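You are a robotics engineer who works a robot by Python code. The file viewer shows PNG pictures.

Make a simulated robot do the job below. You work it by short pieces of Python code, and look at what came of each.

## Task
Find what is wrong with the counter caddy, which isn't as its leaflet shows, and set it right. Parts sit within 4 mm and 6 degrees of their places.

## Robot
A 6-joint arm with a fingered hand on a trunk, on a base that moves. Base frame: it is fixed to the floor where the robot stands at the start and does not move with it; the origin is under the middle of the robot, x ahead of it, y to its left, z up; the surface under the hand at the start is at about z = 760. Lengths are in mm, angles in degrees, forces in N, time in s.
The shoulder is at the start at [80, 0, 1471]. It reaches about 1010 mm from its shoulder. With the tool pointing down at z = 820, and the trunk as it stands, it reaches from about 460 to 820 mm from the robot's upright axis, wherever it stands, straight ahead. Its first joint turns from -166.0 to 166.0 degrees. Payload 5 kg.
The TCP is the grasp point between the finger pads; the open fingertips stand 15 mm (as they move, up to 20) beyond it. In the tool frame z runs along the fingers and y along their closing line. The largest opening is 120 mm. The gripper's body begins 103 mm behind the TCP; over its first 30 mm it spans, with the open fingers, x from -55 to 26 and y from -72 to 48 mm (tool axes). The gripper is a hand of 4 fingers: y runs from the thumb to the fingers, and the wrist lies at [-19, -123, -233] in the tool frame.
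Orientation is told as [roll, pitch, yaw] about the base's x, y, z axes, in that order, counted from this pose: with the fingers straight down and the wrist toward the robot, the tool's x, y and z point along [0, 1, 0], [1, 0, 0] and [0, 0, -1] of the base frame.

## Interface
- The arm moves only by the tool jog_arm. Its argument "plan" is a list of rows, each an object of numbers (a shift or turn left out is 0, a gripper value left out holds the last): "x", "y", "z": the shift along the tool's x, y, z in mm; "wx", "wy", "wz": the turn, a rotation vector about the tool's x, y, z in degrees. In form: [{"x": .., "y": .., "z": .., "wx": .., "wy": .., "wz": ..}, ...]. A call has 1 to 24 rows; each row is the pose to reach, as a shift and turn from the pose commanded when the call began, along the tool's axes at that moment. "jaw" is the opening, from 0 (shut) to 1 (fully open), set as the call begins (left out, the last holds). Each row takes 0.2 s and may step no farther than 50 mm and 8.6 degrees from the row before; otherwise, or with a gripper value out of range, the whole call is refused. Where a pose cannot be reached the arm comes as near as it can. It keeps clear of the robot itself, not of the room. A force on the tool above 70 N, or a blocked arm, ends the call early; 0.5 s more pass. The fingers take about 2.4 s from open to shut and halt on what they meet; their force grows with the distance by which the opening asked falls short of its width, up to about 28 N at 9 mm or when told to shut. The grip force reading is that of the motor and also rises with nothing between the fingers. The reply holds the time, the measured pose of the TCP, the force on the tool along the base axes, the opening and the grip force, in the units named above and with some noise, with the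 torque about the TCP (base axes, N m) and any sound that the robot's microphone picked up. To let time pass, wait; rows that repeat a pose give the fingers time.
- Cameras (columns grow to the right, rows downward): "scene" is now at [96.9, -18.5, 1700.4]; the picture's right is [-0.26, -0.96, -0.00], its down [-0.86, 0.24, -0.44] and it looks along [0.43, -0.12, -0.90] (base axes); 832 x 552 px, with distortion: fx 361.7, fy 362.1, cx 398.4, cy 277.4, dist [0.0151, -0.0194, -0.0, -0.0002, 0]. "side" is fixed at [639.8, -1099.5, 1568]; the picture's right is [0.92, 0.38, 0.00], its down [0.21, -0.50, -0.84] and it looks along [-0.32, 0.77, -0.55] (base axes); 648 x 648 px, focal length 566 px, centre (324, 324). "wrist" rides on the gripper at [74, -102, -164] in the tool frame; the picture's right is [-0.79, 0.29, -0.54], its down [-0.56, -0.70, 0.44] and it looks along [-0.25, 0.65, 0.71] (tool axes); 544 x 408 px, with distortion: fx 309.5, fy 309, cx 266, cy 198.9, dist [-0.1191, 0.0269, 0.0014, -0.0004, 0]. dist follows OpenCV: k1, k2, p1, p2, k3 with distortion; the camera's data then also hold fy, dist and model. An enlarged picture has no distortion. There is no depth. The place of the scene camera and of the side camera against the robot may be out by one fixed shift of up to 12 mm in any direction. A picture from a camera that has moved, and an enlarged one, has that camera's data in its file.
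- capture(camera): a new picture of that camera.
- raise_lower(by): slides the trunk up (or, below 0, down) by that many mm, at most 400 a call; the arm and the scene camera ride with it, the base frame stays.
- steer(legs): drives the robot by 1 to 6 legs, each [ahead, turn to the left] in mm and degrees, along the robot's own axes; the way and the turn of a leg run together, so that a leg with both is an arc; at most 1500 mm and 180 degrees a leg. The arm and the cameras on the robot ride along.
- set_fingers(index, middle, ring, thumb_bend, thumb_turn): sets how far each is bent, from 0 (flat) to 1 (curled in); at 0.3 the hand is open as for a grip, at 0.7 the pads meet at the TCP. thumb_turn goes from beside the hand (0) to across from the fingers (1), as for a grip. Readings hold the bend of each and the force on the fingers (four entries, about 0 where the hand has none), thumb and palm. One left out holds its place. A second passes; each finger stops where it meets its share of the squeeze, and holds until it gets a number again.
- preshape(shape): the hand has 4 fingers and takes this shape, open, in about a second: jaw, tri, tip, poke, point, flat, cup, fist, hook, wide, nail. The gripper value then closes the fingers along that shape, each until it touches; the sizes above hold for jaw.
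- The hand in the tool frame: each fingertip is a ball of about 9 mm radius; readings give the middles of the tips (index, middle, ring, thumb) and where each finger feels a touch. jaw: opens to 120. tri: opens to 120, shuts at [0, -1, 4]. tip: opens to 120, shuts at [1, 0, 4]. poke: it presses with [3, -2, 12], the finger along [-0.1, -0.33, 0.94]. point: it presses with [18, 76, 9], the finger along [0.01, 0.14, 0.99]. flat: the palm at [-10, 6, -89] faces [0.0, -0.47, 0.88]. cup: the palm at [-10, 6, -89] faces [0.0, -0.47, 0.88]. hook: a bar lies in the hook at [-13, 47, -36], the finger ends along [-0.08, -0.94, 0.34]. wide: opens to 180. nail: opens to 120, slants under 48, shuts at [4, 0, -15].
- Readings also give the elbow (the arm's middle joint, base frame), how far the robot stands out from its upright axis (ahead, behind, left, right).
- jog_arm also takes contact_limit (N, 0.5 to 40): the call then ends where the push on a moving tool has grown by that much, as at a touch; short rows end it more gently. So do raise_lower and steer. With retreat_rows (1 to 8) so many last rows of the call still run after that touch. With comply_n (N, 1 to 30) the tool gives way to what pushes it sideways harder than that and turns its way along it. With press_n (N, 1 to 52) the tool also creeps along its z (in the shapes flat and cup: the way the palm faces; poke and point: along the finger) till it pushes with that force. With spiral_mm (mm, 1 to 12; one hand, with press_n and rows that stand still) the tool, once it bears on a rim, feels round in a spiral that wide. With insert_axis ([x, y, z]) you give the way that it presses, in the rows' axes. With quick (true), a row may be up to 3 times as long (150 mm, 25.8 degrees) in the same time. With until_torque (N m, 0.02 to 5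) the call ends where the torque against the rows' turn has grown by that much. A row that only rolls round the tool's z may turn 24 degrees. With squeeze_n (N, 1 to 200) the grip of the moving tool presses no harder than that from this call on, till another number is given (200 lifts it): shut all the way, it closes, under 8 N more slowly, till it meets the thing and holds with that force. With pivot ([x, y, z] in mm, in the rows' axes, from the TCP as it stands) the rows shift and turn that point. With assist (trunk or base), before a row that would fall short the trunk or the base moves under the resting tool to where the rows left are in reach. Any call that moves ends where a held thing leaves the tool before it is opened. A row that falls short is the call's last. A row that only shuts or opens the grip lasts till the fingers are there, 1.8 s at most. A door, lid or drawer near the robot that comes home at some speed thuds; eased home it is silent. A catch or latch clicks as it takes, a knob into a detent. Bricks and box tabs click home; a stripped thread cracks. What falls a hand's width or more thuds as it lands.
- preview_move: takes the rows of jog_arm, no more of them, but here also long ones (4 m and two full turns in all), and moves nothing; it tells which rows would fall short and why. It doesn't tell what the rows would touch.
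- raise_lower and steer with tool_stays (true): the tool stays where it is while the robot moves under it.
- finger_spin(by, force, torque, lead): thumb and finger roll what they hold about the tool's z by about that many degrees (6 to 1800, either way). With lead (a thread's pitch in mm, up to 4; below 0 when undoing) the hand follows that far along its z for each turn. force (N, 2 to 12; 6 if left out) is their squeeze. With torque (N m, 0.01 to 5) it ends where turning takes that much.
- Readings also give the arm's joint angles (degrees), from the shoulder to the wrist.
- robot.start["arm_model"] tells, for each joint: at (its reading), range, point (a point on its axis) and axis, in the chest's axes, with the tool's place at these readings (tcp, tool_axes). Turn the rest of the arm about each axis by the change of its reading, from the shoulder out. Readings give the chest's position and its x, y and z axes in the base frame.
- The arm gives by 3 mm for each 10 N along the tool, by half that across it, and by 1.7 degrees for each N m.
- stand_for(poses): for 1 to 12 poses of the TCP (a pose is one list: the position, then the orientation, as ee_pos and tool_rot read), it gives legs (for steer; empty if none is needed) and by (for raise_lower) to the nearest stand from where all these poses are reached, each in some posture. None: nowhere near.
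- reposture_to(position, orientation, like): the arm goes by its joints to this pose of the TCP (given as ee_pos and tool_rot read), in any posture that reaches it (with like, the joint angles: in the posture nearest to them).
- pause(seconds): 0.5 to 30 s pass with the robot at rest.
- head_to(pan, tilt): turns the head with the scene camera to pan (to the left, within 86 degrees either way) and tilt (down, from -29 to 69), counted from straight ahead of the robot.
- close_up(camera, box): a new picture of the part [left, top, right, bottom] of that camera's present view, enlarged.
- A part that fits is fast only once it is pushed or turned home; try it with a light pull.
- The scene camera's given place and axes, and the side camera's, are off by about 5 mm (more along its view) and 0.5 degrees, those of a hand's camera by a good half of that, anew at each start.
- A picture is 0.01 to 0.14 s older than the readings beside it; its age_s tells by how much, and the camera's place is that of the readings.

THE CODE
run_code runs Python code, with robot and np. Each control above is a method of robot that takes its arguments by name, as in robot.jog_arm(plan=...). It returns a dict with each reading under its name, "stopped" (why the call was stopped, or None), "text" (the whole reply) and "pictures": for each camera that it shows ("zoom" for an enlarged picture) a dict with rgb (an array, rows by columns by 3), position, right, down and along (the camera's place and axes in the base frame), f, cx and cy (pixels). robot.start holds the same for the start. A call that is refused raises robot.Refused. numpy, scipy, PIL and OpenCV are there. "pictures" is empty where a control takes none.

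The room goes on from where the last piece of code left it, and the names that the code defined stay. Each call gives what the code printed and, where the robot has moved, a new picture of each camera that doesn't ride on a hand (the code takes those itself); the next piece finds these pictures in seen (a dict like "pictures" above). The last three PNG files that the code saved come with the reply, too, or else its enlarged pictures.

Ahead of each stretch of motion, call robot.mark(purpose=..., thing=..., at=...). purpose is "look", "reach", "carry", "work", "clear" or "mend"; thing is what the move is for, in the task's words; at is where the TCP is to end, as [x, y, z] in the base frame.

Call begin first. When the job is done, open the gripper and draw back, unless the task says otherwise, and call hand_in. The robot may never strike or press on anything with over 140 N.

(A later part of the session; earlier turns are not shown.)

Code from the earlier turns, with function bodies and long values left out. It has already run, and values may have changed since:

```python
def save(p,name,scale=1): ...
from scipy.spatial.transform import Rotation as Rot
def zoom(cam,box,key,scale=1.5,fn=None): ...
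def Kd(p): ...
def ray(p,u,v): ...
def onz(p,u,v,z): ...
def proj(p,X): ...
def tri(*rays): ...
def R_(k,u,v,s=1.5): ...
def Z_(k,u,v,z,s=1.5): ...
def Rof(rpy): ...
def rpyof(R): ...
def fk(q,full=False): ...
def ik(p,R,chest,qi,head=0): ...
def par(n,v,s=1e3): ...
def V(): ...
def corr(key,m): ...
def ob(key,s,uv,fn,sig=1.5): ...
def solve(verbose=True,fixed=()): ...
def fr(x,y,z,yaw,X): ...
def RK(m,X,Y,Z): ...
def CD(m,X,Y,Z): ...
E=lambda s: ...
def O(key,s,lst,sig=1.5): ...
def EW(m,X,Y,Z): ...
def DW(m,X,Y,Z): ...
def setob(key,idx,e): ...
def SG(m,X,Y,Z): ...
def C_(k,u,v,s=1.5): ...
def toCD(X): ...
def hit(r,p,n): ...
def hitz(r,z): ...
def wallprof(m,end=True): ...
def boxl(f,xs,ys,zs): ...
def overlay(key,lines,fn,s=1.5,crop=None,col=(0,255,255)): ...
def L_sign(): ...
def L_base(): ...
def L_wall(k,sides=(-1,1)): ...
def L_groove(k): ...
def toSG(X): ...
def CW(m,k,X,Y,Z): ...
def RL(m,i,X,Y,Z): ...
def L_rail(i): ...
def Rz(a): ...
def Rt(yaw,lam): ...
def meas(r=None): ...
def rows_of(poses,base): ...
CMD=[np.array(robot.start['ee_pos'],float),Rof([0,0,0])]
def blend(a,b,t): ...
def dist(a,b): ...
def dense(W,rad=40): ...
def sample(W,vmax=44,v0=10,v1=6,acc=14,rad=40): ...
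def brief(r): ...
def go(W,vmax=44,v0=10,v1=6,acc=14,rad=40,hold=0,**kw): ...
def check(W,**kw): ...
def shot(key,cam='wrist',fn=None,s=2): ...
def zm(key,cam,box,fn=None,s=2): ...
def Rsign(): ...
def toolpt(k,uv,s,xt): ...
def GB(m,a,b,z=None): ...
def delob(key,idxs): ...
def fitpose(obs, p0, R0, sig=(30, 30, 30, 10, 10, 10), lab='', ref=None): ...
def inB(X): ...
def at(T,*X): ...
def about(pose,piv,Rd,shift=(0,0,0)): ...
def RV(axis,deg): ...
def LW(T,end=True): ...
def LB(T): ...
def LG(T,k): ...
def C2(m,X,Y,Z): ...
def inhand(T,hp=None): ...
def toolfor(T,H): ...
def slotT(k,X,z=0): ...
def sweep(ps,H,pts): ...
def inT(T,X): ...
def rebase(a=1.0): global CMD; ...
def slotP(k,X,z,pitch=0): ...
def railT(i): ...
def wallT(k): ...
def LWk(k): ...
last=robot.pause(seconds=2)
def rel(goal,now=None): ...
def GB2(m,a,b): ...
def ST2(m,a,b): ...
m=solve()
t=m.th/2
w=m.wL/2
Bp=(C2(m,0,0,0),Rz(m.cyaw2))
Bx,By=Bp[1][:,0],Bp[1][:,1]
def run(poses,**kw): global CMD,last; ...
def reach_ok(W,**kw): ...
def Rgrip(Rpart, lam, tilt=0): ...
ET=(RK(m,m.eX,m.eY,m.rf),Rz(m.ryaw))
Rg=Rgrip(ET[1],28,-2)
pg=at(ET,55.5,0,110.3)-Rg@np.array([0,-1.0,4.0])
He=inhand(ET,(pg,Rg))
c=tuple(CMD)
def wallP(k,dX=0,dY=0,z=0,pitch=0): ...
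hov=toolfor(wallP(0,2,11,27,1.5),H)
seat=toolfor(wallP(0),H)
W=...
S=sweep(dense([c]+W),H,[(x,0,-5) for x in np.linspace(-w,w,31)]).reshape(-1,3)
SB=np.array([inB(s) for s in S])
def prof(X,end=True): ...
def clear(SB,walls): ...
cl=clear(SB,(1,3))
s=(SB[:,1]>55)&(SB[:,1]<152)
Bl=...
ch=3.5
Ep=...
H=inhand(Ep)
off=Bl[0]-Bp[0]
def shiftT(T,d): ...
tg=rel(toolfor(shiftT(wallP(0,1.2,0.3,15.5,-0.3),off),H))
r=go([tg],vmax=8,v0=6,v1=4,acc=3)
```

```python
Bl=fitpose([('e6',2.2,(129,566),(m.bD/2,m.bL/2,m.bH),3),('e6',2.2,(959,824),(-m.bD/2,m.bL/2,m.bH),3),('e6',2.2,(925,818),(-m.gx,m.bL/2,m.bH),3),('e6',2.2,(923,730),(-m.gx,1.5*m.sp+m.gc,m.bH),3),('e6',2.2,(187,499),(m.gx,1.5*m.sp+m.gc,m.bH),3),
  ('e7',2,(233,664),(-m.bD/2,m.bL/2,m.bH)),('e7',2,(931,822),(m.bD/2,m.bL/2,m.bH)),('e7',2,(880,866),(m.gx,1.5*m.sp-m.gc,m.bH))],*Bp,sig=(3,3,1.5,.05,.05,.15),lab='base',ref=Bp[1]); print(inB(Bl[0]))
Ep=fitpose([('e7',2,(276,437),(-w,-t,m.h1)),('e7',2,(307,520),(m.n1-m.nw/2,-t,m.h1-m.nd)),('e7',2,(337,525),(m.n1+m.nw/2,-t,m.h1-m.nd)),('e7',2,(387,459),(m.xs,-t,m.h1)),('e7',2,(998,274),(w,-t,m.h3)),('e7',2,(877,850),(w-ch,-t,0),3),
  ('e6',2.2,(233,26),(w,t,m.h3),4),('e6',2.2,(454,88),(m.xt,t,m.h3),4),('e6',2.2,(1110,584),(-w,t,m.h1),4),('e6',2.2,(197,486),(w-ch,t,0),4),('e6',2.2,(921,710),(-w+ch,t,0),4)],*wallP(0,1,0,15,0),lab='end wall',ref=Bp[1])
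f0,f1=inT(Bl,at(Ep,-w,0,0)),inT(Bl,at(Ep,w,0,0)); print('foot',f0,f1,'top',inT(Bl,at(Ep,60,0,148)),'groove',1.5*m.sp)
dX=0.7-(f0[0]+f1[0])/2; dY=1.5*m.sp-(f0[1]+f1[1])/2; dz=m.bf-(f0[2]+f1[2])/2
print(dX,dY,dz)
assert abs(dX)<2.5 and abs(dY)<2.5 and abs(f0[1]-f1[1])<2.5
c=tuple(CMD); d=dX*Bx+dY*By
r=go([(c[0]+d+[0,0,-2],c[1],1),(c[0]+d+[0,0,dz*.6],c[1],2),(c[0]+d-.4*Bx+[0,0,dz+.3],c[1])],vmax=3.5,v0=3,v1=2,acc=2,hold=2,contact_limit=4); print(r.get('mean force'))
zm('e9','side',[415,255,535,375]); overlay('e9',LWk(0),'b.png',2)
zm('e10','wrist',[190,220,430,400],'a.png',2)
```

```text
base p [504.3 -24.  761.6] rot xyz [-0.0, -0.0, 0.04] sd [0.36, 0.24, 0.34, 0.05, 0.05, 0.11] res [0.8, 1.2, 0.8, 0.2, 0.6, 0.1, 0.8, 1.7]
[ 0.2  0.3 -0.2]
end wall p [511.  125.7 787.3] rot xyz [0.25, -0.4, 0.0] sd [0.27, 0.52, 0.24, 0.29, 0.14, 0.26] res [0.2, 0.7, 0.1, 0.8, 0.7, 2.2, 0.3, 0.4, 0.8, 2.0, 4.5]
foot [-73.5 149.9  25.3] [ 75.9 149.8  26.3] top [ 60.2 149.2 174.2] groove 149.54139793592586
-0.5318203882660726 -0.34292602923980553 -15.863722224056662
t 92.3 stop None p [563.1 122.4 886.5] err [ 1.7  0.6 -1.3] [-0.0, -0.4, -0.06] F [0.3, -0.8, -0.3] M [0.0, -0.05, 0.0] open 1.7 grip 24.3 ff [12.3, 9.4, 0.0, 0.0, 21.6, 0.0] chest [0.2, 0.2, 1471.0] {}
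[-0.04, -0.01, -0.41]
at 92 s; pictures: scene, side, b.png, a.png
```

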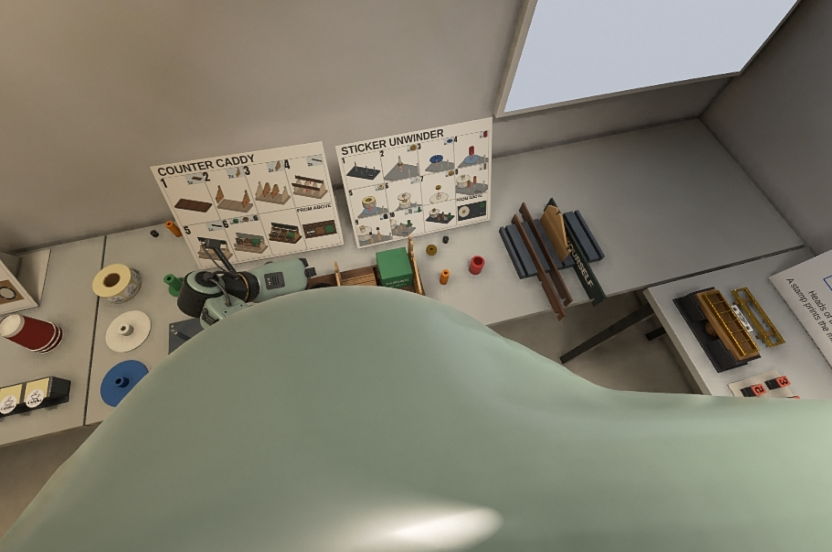

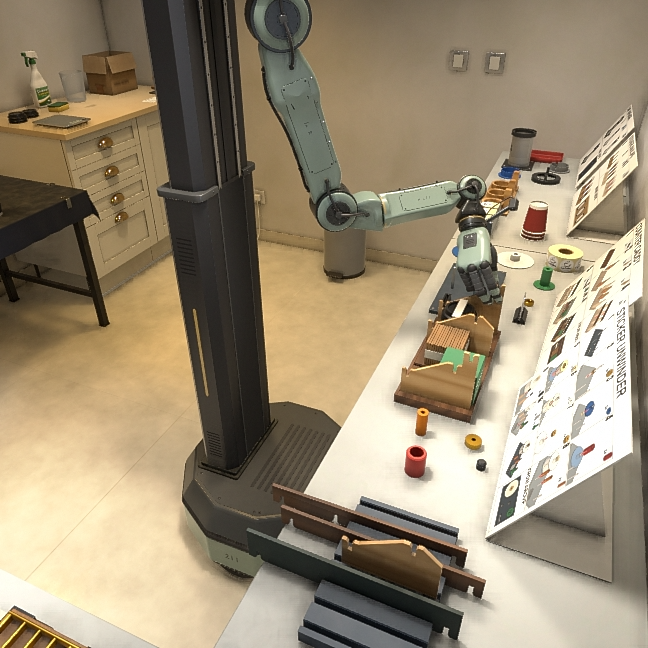

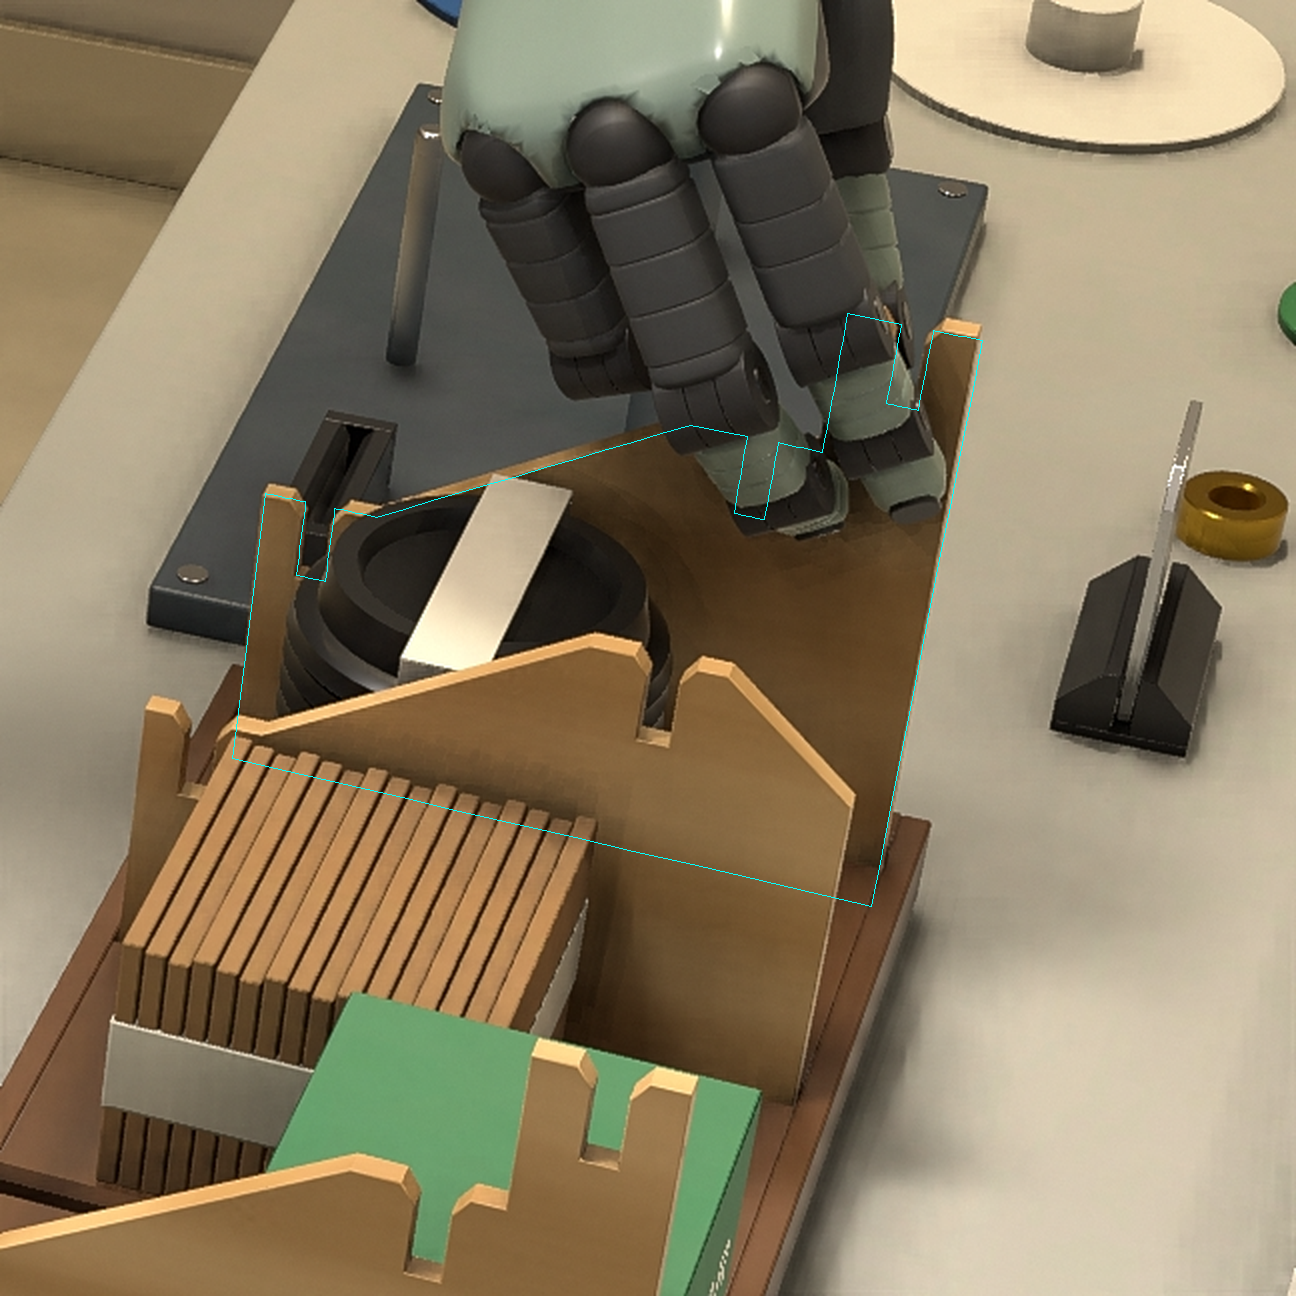

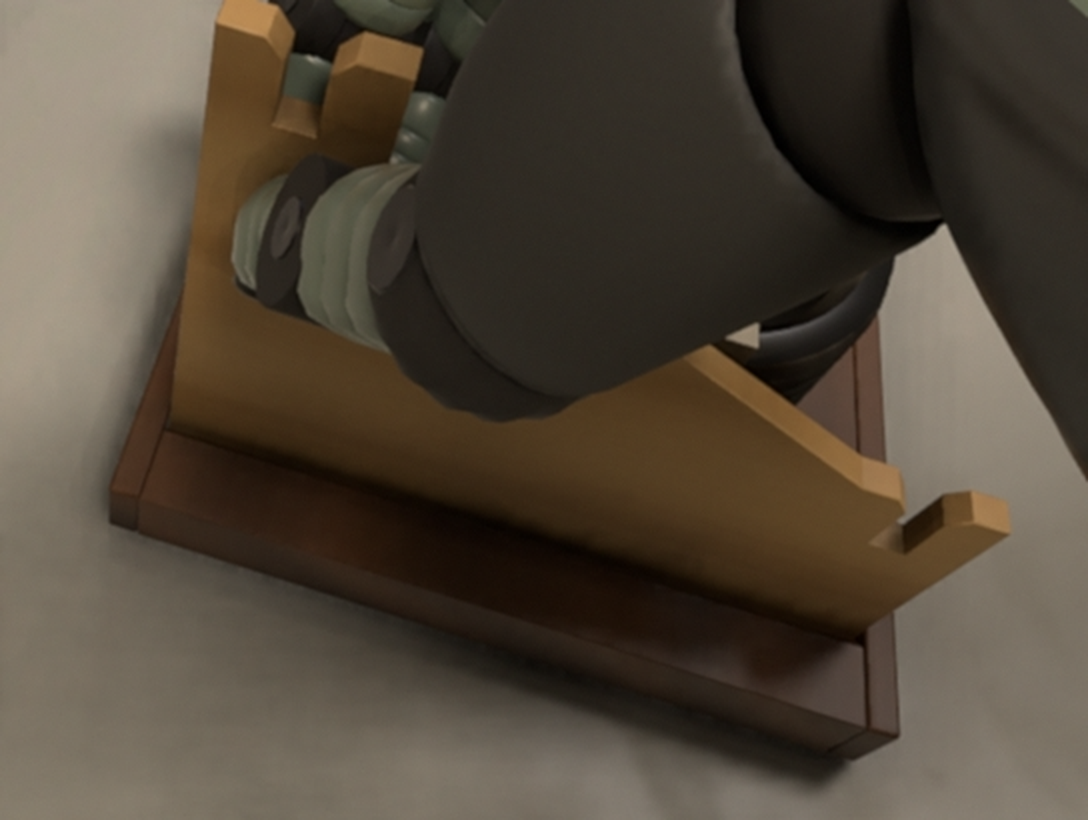

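```python
import inspect
print(CMD)
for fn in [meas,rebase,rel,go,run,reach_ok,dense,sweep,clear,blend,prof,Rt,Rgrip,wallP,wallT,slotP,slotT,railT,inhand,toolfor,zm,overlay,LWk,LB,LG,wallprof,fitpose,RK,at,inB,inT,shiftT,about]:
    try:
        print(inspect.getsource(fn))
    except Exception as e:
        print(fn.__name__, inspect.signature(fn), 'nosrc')
print(vars(m) if hasattr(m,'__dict__') else m)
print(last['text'] if isinstance(last,dict) else last)
```

```text
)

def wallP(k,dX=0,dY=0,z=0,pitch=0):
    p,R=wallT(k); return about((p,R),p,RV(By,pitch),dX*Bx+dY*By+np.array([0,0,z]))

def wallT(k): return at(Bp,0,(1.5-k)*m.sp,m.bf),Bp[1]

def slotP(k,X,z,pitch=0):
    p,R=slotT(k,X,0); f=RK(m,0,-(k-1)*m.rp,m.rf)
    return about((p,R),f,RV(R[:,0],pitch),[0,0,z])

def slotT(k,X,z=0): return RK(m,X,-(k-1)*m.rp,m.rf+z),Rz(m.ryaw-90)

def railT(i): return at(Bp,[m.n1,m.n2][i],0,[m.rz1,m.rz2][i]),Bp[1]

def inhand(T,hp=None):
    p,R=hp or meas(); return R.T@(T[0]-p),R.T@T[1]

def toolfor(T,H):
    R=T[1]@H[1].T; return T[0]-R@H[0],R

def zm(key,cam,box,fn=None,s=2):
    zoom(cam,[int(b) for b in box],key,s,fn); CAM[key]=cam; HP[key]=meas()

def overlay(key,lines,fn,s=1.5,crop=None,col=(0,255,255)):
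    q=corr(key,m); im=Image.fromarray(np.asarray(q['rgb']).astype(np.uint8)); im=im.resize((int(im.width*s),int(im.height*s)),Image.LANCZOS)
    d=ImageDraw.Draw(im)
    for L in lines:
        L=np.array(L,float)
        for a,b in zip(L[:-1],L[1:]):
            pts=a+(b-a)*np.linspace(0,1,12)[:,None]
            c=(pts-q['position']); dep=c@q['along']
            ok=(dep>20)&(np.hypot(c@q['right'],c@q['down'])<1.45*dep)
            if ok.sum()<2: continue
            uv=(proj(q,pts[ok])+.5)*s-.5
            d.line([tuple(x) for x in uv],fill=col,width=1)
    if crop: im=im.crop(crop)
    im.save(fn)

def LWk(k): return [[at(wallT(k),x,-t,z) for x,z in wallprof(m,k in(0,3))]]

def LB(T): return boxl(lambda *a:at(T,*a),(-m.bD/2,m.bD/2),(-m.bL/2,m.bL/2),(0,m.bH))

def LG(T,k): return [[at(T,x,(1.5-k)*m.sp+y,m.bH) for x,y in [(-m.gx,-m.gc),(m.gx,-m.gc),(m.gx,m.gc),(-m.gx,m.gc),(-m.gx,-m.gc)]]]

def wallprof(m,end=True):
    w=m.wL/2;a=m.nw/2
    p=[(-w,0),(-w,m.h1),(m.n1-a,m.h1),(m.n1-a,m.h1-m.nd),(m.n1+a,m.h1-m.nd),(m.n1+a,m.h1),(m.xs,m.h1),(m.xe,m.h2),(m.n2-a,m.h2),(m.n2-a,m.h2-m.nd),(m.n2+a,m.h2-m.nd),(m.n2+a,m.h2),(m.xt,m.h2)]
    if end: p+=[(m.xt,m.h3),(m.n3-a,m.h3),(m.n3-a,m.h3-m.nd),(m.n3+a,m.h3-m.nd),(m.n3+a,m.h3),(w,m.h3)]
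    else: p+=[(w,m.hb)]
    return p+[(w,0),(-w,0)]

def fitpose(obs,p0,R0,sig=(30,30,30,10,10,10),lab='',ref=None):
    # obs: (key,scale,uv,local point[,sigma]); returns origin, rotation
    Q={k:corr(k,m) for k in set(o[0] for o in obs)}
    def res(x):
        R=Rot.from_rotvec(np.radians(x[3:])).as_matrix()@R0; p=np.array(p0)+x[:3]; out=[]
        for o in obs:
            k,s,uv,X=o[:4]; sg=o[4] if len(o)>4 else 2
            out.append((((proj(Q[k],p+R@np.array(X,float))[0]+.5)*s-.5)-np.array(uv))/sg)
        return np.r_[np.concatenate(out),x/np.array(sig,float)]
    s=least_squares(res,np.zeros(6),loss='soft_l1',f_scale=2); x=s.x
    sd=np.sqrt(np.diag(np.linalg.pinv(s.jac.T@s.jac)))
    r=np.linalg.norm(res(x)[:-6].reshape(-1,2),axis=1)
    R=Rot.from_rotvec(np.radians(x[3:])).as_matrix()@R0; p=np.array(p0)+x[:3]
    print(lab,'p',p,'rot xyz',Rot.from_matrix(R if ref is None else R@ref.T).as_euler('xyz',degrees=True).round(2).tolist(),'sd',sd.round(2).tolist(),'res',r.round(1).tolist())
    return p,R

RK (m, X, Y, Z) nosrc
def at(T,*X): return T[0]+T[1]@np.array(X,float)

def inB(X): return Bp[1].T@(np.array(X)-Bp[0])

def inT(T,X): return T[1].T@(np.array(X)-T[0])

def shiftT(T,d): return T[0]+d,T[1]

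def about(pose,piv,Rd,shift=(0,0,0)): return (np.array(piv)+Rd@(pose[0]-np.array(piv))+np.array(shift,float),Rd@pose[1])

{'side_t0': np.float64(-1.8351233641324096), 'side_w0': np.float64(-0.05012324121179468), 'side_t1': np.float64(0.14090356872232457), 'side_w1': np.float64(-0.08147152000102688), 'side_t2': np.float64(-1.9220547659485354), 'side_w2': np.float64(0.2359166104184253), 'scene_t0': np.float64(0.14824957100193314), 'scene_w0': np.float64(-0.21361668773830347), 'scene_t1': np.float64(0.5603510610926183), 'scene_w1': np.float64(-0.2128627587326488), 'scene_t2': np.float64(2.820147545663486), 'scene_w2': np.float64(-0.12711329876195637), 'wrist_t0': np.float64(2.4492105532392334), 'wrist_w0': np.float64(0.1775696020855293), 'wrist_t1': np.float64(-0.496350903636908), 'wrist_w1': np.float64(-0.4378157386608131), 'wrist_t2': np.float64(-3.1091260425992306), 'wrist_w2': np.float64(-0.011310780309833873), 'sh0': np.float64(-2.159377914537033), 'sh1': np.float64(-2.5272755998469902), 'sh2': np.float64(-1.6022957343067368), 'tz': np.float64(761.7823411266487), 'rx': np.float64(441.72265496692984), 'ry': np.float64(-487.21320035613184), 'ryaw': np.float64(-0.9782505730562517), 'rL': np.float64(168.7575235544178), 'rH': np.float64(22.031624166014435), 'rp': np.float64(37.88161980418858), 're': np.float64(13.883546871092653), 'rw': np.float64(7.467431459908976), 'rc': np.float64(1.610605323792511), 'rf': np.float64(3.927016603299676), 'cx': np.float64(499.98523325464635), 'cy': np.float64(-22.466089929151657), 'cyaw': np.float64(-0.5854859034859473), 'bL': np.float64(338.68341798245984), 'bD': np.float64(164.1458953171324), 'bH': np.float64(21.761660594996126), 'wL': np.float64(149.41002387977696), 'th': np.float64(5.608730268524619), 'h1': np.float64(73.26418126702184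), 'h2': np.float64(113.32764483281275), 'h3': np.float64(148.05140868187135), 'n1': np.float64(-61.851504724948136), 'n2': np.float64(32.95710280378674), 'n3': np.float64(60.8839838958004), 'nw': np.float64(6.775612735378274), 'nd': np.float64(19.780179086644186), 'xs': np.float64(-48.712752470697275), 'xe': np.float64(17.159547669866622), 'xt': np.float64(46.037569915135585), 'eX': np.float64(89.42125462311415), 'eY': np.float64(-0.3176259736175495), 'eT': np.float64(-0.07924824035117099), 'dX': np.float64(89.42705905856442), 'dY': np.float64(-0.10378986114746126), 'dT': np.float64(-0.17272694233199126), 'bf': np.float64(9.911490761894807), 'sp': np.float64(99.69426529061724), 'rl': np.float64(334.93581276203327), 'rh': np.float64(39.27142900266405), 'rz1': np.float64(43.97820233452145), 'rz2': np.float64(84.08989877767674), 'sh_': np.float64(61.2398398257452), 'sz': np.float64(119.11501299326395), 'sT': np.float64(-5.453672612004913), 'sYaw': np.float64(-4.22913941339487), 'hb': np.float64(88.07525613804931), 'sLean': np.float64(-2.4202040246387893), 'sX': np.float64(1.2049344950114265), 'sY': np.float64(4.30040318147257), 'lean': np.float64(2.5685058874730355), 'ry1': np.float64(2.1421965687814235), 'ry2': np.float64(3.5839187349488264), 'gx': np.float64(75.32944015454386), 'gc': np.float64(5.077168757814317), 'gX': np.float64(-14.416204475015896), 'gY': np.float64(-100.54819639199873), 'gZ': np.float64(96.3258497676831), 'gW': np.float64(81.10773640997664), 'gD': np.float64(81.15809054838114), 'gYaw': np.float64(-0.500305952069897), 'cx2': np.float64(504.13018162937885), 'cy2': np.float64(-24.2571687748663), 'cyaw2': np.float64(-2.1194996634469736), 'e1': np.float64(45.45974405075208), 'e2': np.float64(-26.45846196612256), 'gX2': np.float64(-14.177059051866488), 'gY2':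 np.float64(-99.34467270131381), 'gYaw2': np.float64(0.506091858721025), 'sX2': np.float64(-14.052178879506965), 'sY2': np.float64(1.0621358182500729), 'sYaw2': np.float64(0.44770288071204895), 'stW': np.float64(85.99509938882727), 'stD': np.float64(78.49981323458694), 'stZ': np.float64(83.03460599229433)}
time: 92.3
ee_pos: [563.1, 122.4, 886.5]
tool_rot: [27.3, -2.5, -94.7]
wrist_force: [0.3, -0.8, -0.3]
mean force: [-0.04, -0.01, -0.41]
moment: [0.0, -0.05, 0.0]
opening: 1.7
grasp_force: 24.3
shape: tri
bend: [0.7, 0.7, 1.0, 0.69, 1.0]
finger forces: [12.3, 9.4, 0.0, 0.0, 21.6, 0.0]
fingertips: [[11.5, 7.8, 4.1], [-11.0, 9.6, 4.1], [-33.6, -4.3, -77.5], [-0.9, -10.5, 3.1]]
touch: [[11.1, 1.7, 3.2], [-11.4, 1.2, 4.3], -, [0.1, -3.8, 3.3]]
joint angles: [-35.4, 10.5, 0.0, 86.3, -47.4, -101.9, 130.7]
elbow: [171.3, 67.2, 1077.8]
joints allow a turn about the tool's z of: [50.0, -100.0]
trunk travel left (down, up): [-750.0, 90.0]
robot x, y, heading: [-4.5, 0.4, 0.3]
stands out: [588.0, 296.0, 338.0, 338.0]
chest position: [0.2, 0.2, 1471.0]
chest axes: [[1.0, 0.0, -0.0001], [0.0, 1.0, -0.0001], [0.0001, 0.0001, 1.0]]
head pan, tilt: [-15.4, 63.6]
at 92 s; pictures: none, as the robot has not moved
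```

```python
zm('s_all','side',[200,230,620,650],'a.png',2)
zm('c_all','scene',[200,120,700,452],'b.png',2)
zm('w_all','wrist',[0,0,544,408],'c.png',2)
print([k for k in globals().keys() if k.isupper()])
```

```text
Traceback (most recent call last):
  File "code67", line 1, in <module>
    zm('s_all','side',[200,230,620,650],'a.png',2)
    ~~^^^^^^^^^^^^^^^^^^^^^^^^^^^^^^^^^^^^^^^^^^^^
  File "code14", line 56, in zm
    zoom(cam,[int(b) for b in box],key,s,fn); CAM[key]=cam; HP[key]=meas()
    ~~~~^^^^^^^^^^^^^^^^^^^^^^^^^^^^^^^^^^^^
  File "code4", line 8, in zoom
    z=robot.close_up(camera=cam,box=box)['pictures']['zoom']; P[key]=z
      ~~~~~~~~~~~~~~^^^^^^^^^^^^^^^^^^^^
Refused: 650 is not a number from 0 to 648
at 92 s; pictures: none, as the robot has not moved
```

```python
zm('s_all','side',[200,230,620,648],'a.png',2)
zm('c_all','scene',[200,120,700,452],'b.png',2)
zm('w_all','wrist',[0,0,544,408],'c.png',2)
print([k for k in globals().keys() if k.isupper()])
```

```text
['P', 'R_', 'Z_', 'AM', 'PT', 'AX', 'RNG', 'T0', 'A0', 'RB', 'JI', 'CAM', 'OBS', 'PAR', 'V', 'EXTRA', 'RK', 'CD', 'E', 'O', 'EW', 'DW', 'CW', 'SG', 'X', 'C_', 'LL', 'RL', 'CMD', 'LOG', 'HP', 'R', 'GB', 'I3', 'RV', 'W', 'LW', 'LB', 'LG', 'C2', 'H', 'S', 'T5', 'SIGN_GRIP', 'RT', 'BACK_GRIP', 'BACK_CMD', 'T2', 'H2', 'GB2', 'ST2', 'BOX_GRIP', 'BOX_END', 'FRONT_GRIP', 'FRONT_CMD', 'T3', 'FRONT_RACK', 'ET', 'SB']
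at 92 s; pictures: a.png, b.png, c.png
```

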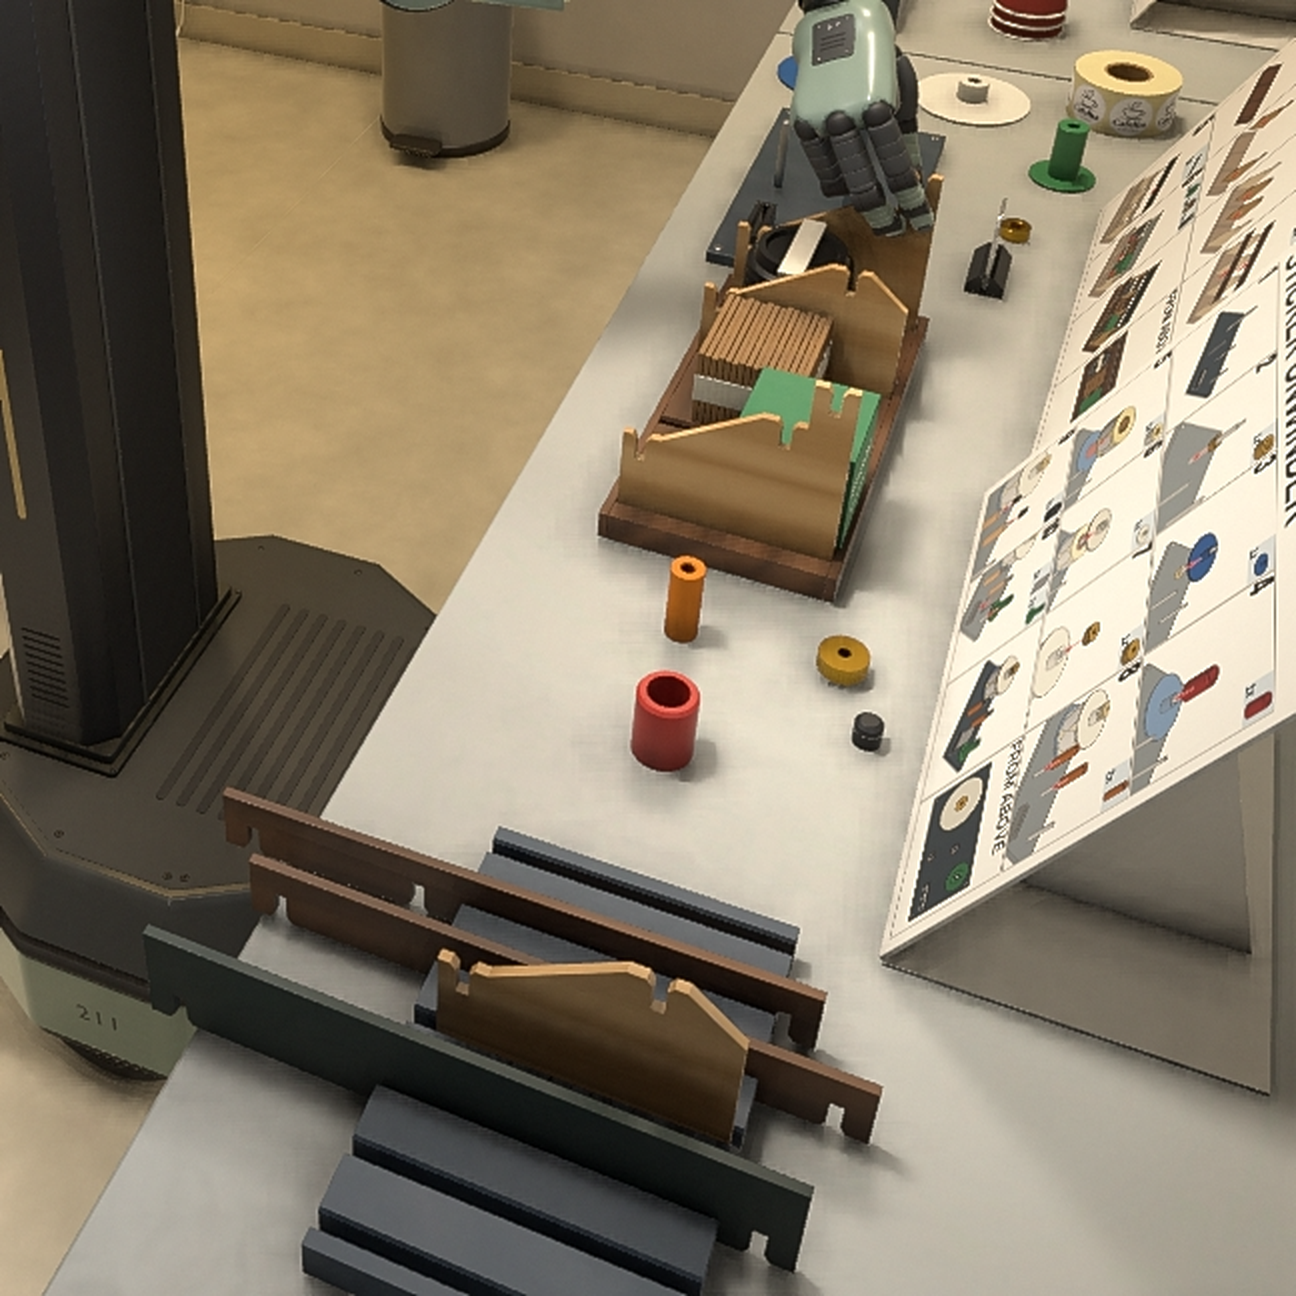

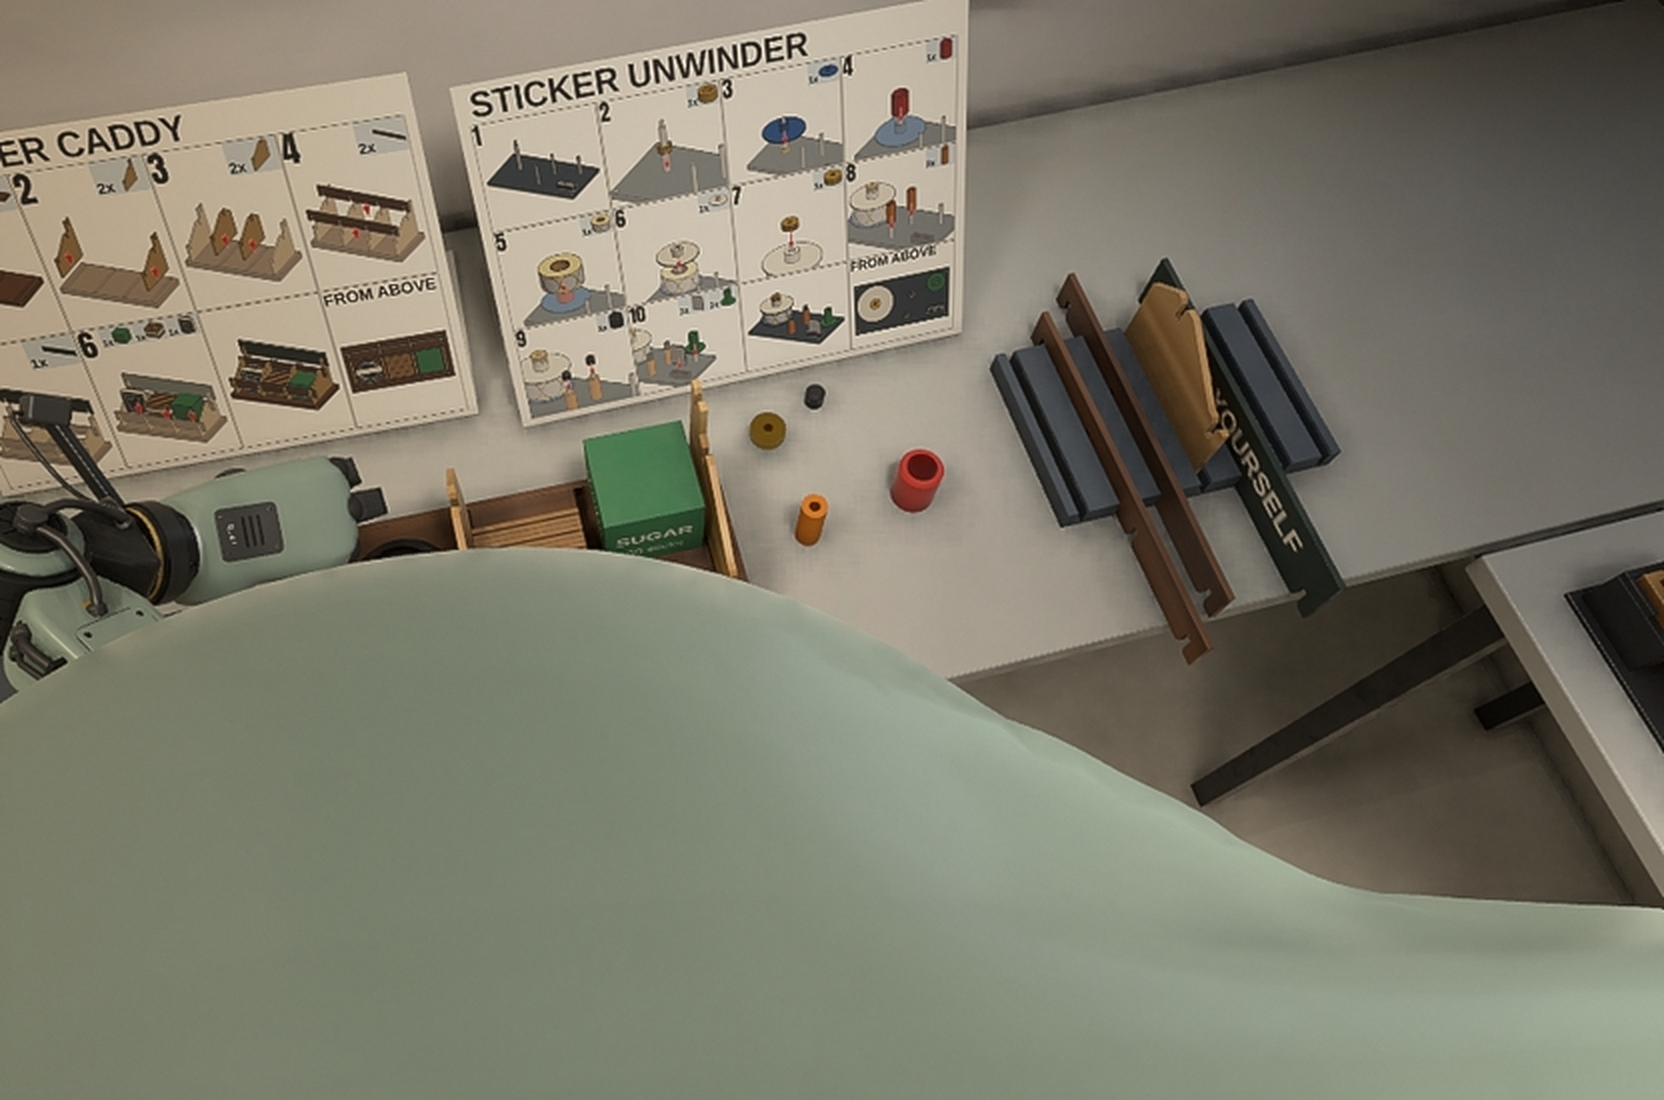

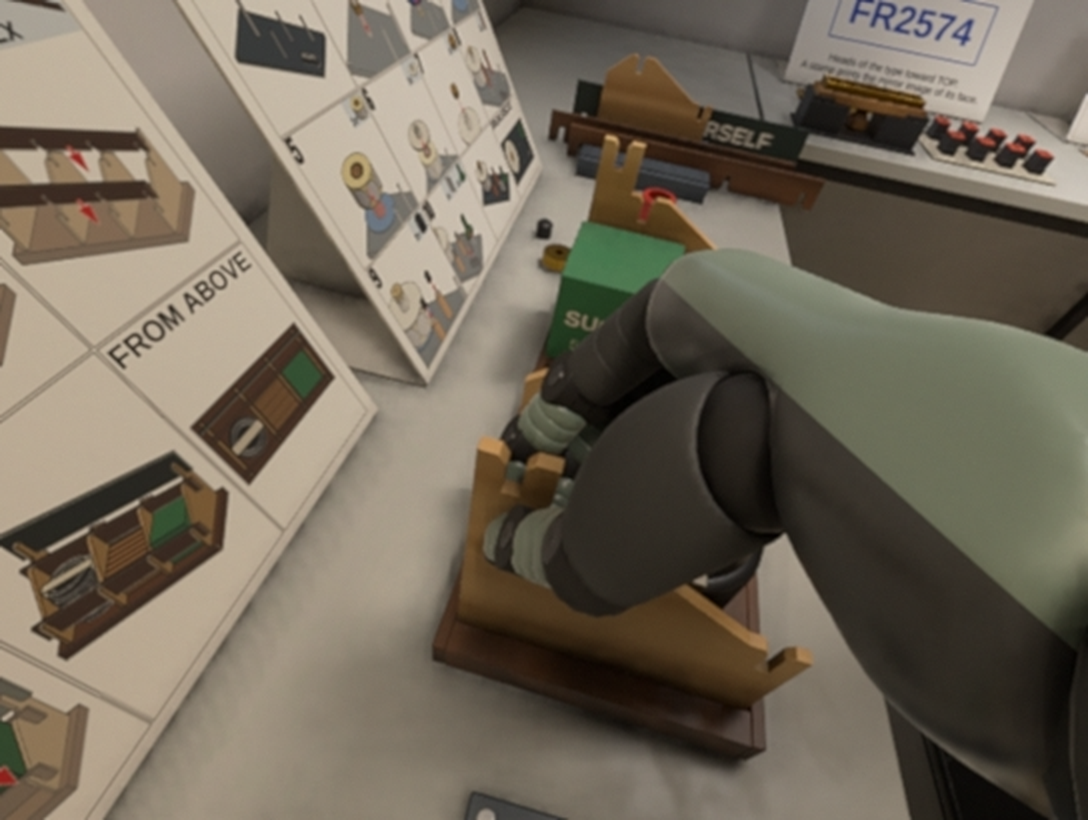

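```python
DT=(RK(m,m.dX,-3*m.rp+m.dY,m.rf),Rz(m.ryaw))
Rd=Rgrip(DT[1],10,-2)
cpt=np.array([0,-1.1,3.5])
DG=(at(DT,13.2,0,97.5)-Rd@cpt,Rd)
print('grip',DG[0],rpyof(Rd))
Hd=inhand(DT,DG)
p0,R0=CMD
Wr=[(p0+50*np.array([0,0,1.])-26*Bx,R0,25),(np.array([520,-60,975.]),Rgrip(Bp[1],24,0),60),(np.array([525,-520,950.]),Rgrip(DT[1],12,-2),60),(DG[0]+np.array([-6,0,42.]),Rd)]
reach_ok(Wr)
# carry check
for pit in (0,-8,-14):
    Wc=[DG,toolfor(shiftT(DT,[0,0,60]),Hd),toolfor(wallP(3,-30,-80,128,pit),Hd),toolfor(wallP(2,-30,0,128,pit),Hd),toolfor(wallP(2,-5,0,85,0),Hd),toolfor(wallP(2,0,0,0,0),Hd)]
    for q in Wc:
        tx=robot.preview_move(plan=rows_of([q],CMD))['text'].split('\n')[0]
        print(pit,q[0],tx[:150])
```

```text
grip [ 541.8 -603.7  866.7] [ 10.  -2. -91.]
21 rows: every row is in reach
0 [ 541.8 -603.7  866.7] every row is in reach
0 [ 541.8 -603.7  926.7] every row is in reach
0 [ 478.2 -254.  1000.7] every row is in reach
0 [ 484.9  -74.4 1000.7] every row is in reach
0 [509.8 -75.3 957.7] every row is in reach
0 [514.8 -75.5 872.7] every row is in reach
-8 [ 541.8 -603.7  866.7] every row is in reach
-8 [ 541.8 -603.7  926.7] every row is in reach
-8 [ 464.  -253.5 1001.4] every row is in reach
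-8 [ 470.7  -73.9 1001.4] every row is in reach
-8 [509.8 -75.3 957.7] every row is in reach
-8 [514.8 -75.5 872.7] every row is in reach
-14 [ 541.8 -603.7  866.7] every row is in reach
-14 [ 541.8 -603.7  926.7] every row is in reach
-14 [ 453.4 -253.1 1000.7] every row is in reach
-14 [ 460.1  -73.5 1000.7] every row is in reach
-14 [509.8 -75.3 957.7] every row is in reach
-14 [514.8 -75.5 872.7] every row is in reach
at 92 s; pictures: scene, side
```

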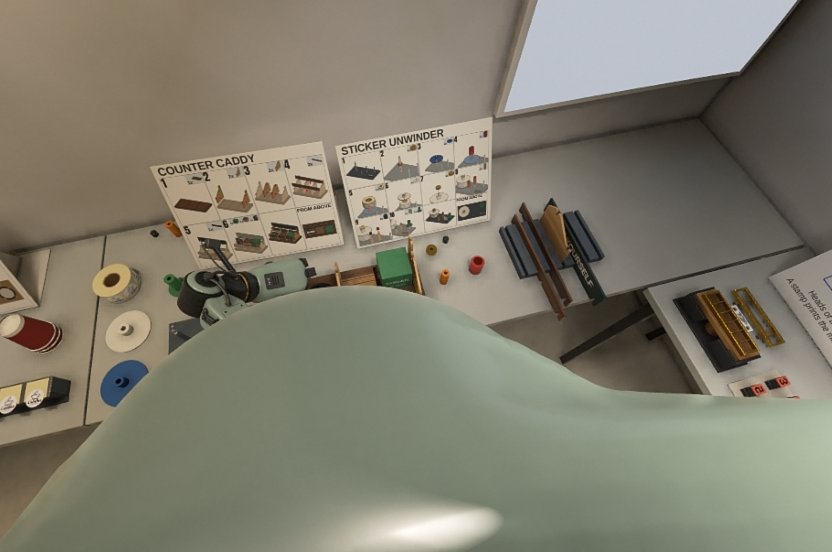

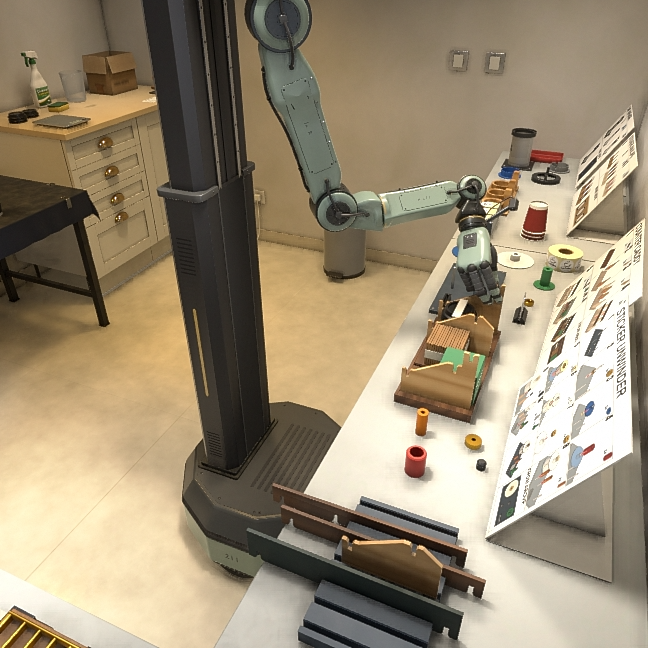

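```python
p0,R0=CMD
Wr=[(p0+np.array([0,0,66.])-32*Bx,R0,22),(np.array([520,-60,975.]),Rgrip(Bp[1],24,0),60),(np.array([525,-520,950.]),Rgrip(DT[1],12,-2),60),(DG[0]+np.array([-6,0,42.]),Rd)]
robot.mark(purpose='clear',thing='left end wall of the counter caddy',at=Wr[0][0].tolist())
r=run([tuple(CMD)]*3,jaw=0.2)
print(r['opening'],r['fingertips'],r['finger_forces'] if 'finger_forces' in r else '')
zm('w1','wrist',[0,100,440,408],'a.png',2.2)
zm('s1','side',[415,255,535,375],'b.png',1)
```

```text
t 94.1 stop None p [562.8 122.3 886.7] err [ 1.4  0.5 -1.1] [-0.1, -0.3, -0.16] F [-0.7, 0.3, 0.9] M [-0.02, 0.01, 0.0] open 26.2 grip 0.0 ff [0.1, 0.0, 0.1, 0.1, 0.1, 0.0] chest [0.1, 0.2, 1471.0] {}
26.2 [[10.9, 20.1, 3.6], [-10.6, 21.2, 4.0], [-33.0, -7.9, -66.3], [0.2, -21.6, 3.3]]
at 94 s; pictures: scene, side, a.png, b.png
```

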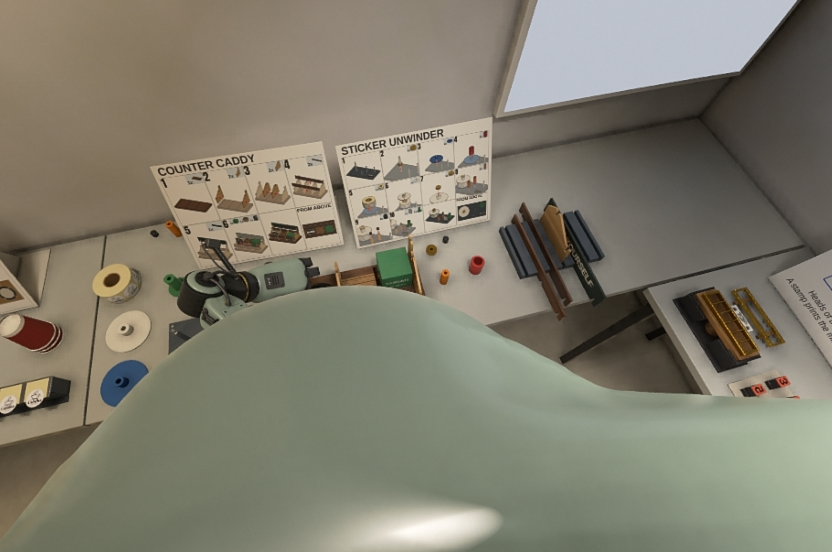

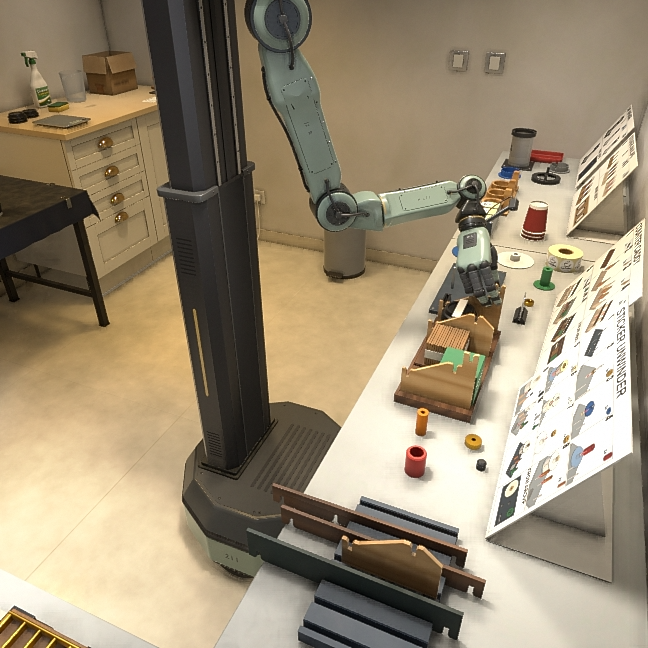

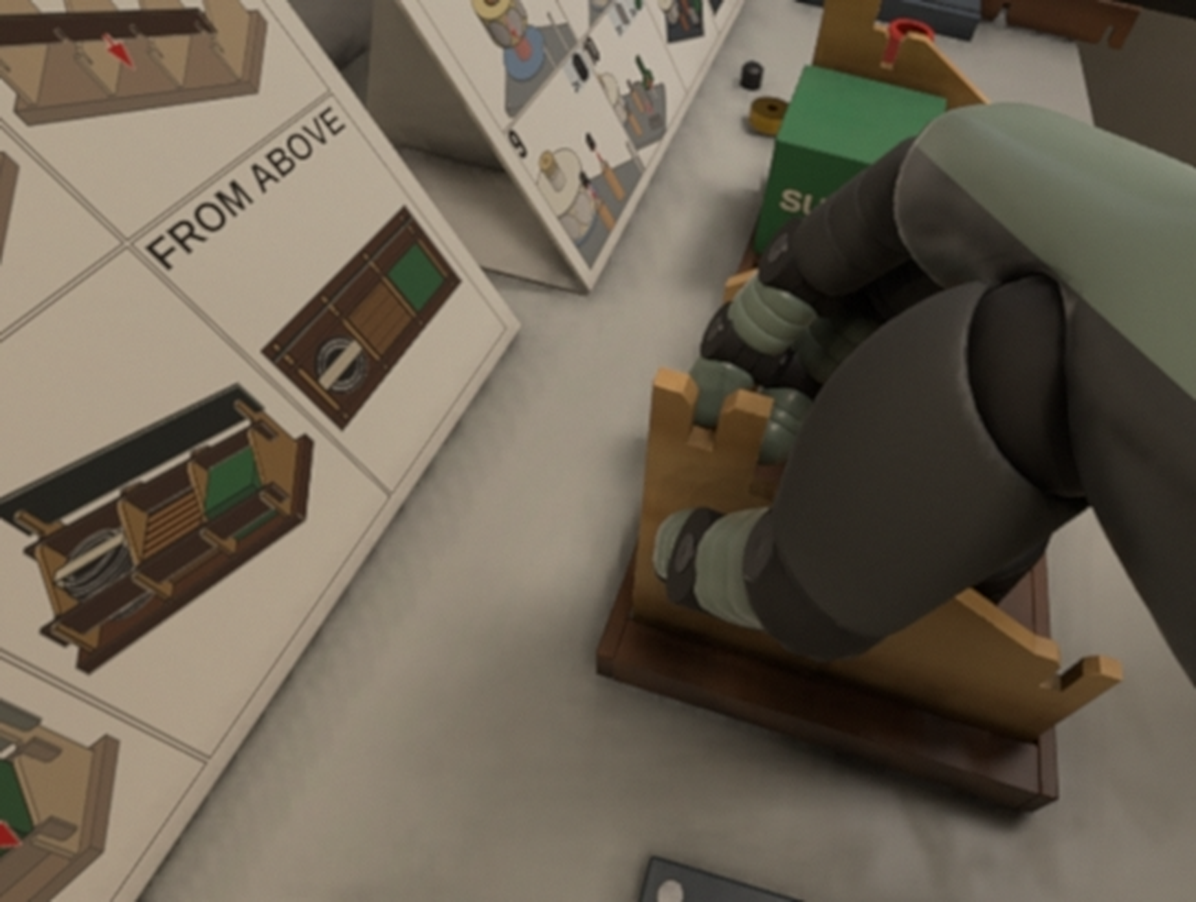

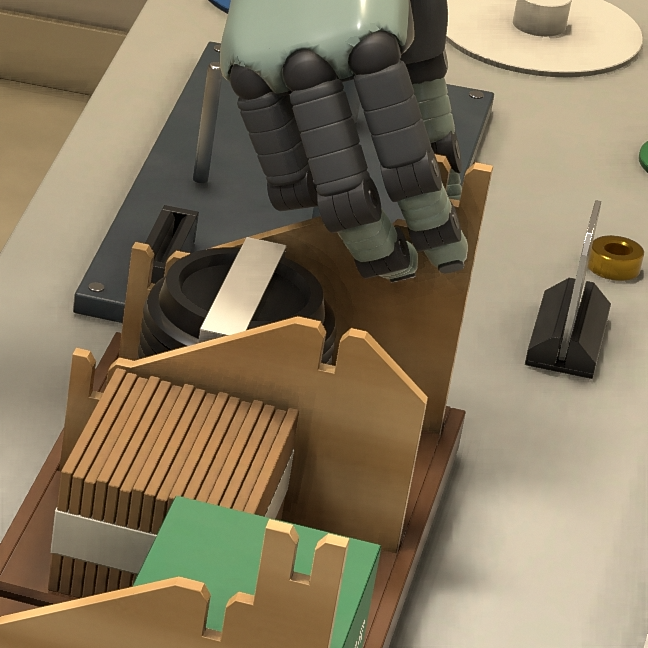

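```python
robot.mark(purpose='reach',thing='divider of the counter caddy (in the rack)',at=DG[0].tolist())
r=go(Wr,vmax=46,v0=8,v1=8,acc=12)
zm('w2','wrist',[0,100,440,408],'a.png',2.2)
zm('s2','side',[265,440,495,630],'b.png',2)
zm('s2c','side',[380,290,520,430],'c.png',2)
overlay('w2',[[at(DT,x,t,z) for x,z in wallprof(m,False)]],'a.png',2.2)
overlay('s2',[[at(DT,x,-t,z) for x,z in wallprof(m,False)]],'b.png',2)
overlay('s2c',LWk(0)+LWk(1)+LWk(3)+LB(Bp)+LG(Bp,2),'c.png',2)
```

```text
t 98.7 stop None p [ 536.1 -603.9  909.1] err [ 0.3 -0.2  0.4] [-0.1, -0.3, 0.19] F [0.6, 0.3, 0.7] M [0.0, 0.02, 0.02] open 26.2 grip 0.0 ff [0.0, 0.0, 0.1, 0.0, 0.1, 0.0] chest [0.1, -0.4, 1471.0] {}
at 99 s; pictures: scene, side, a.png, b.png, c.png
```

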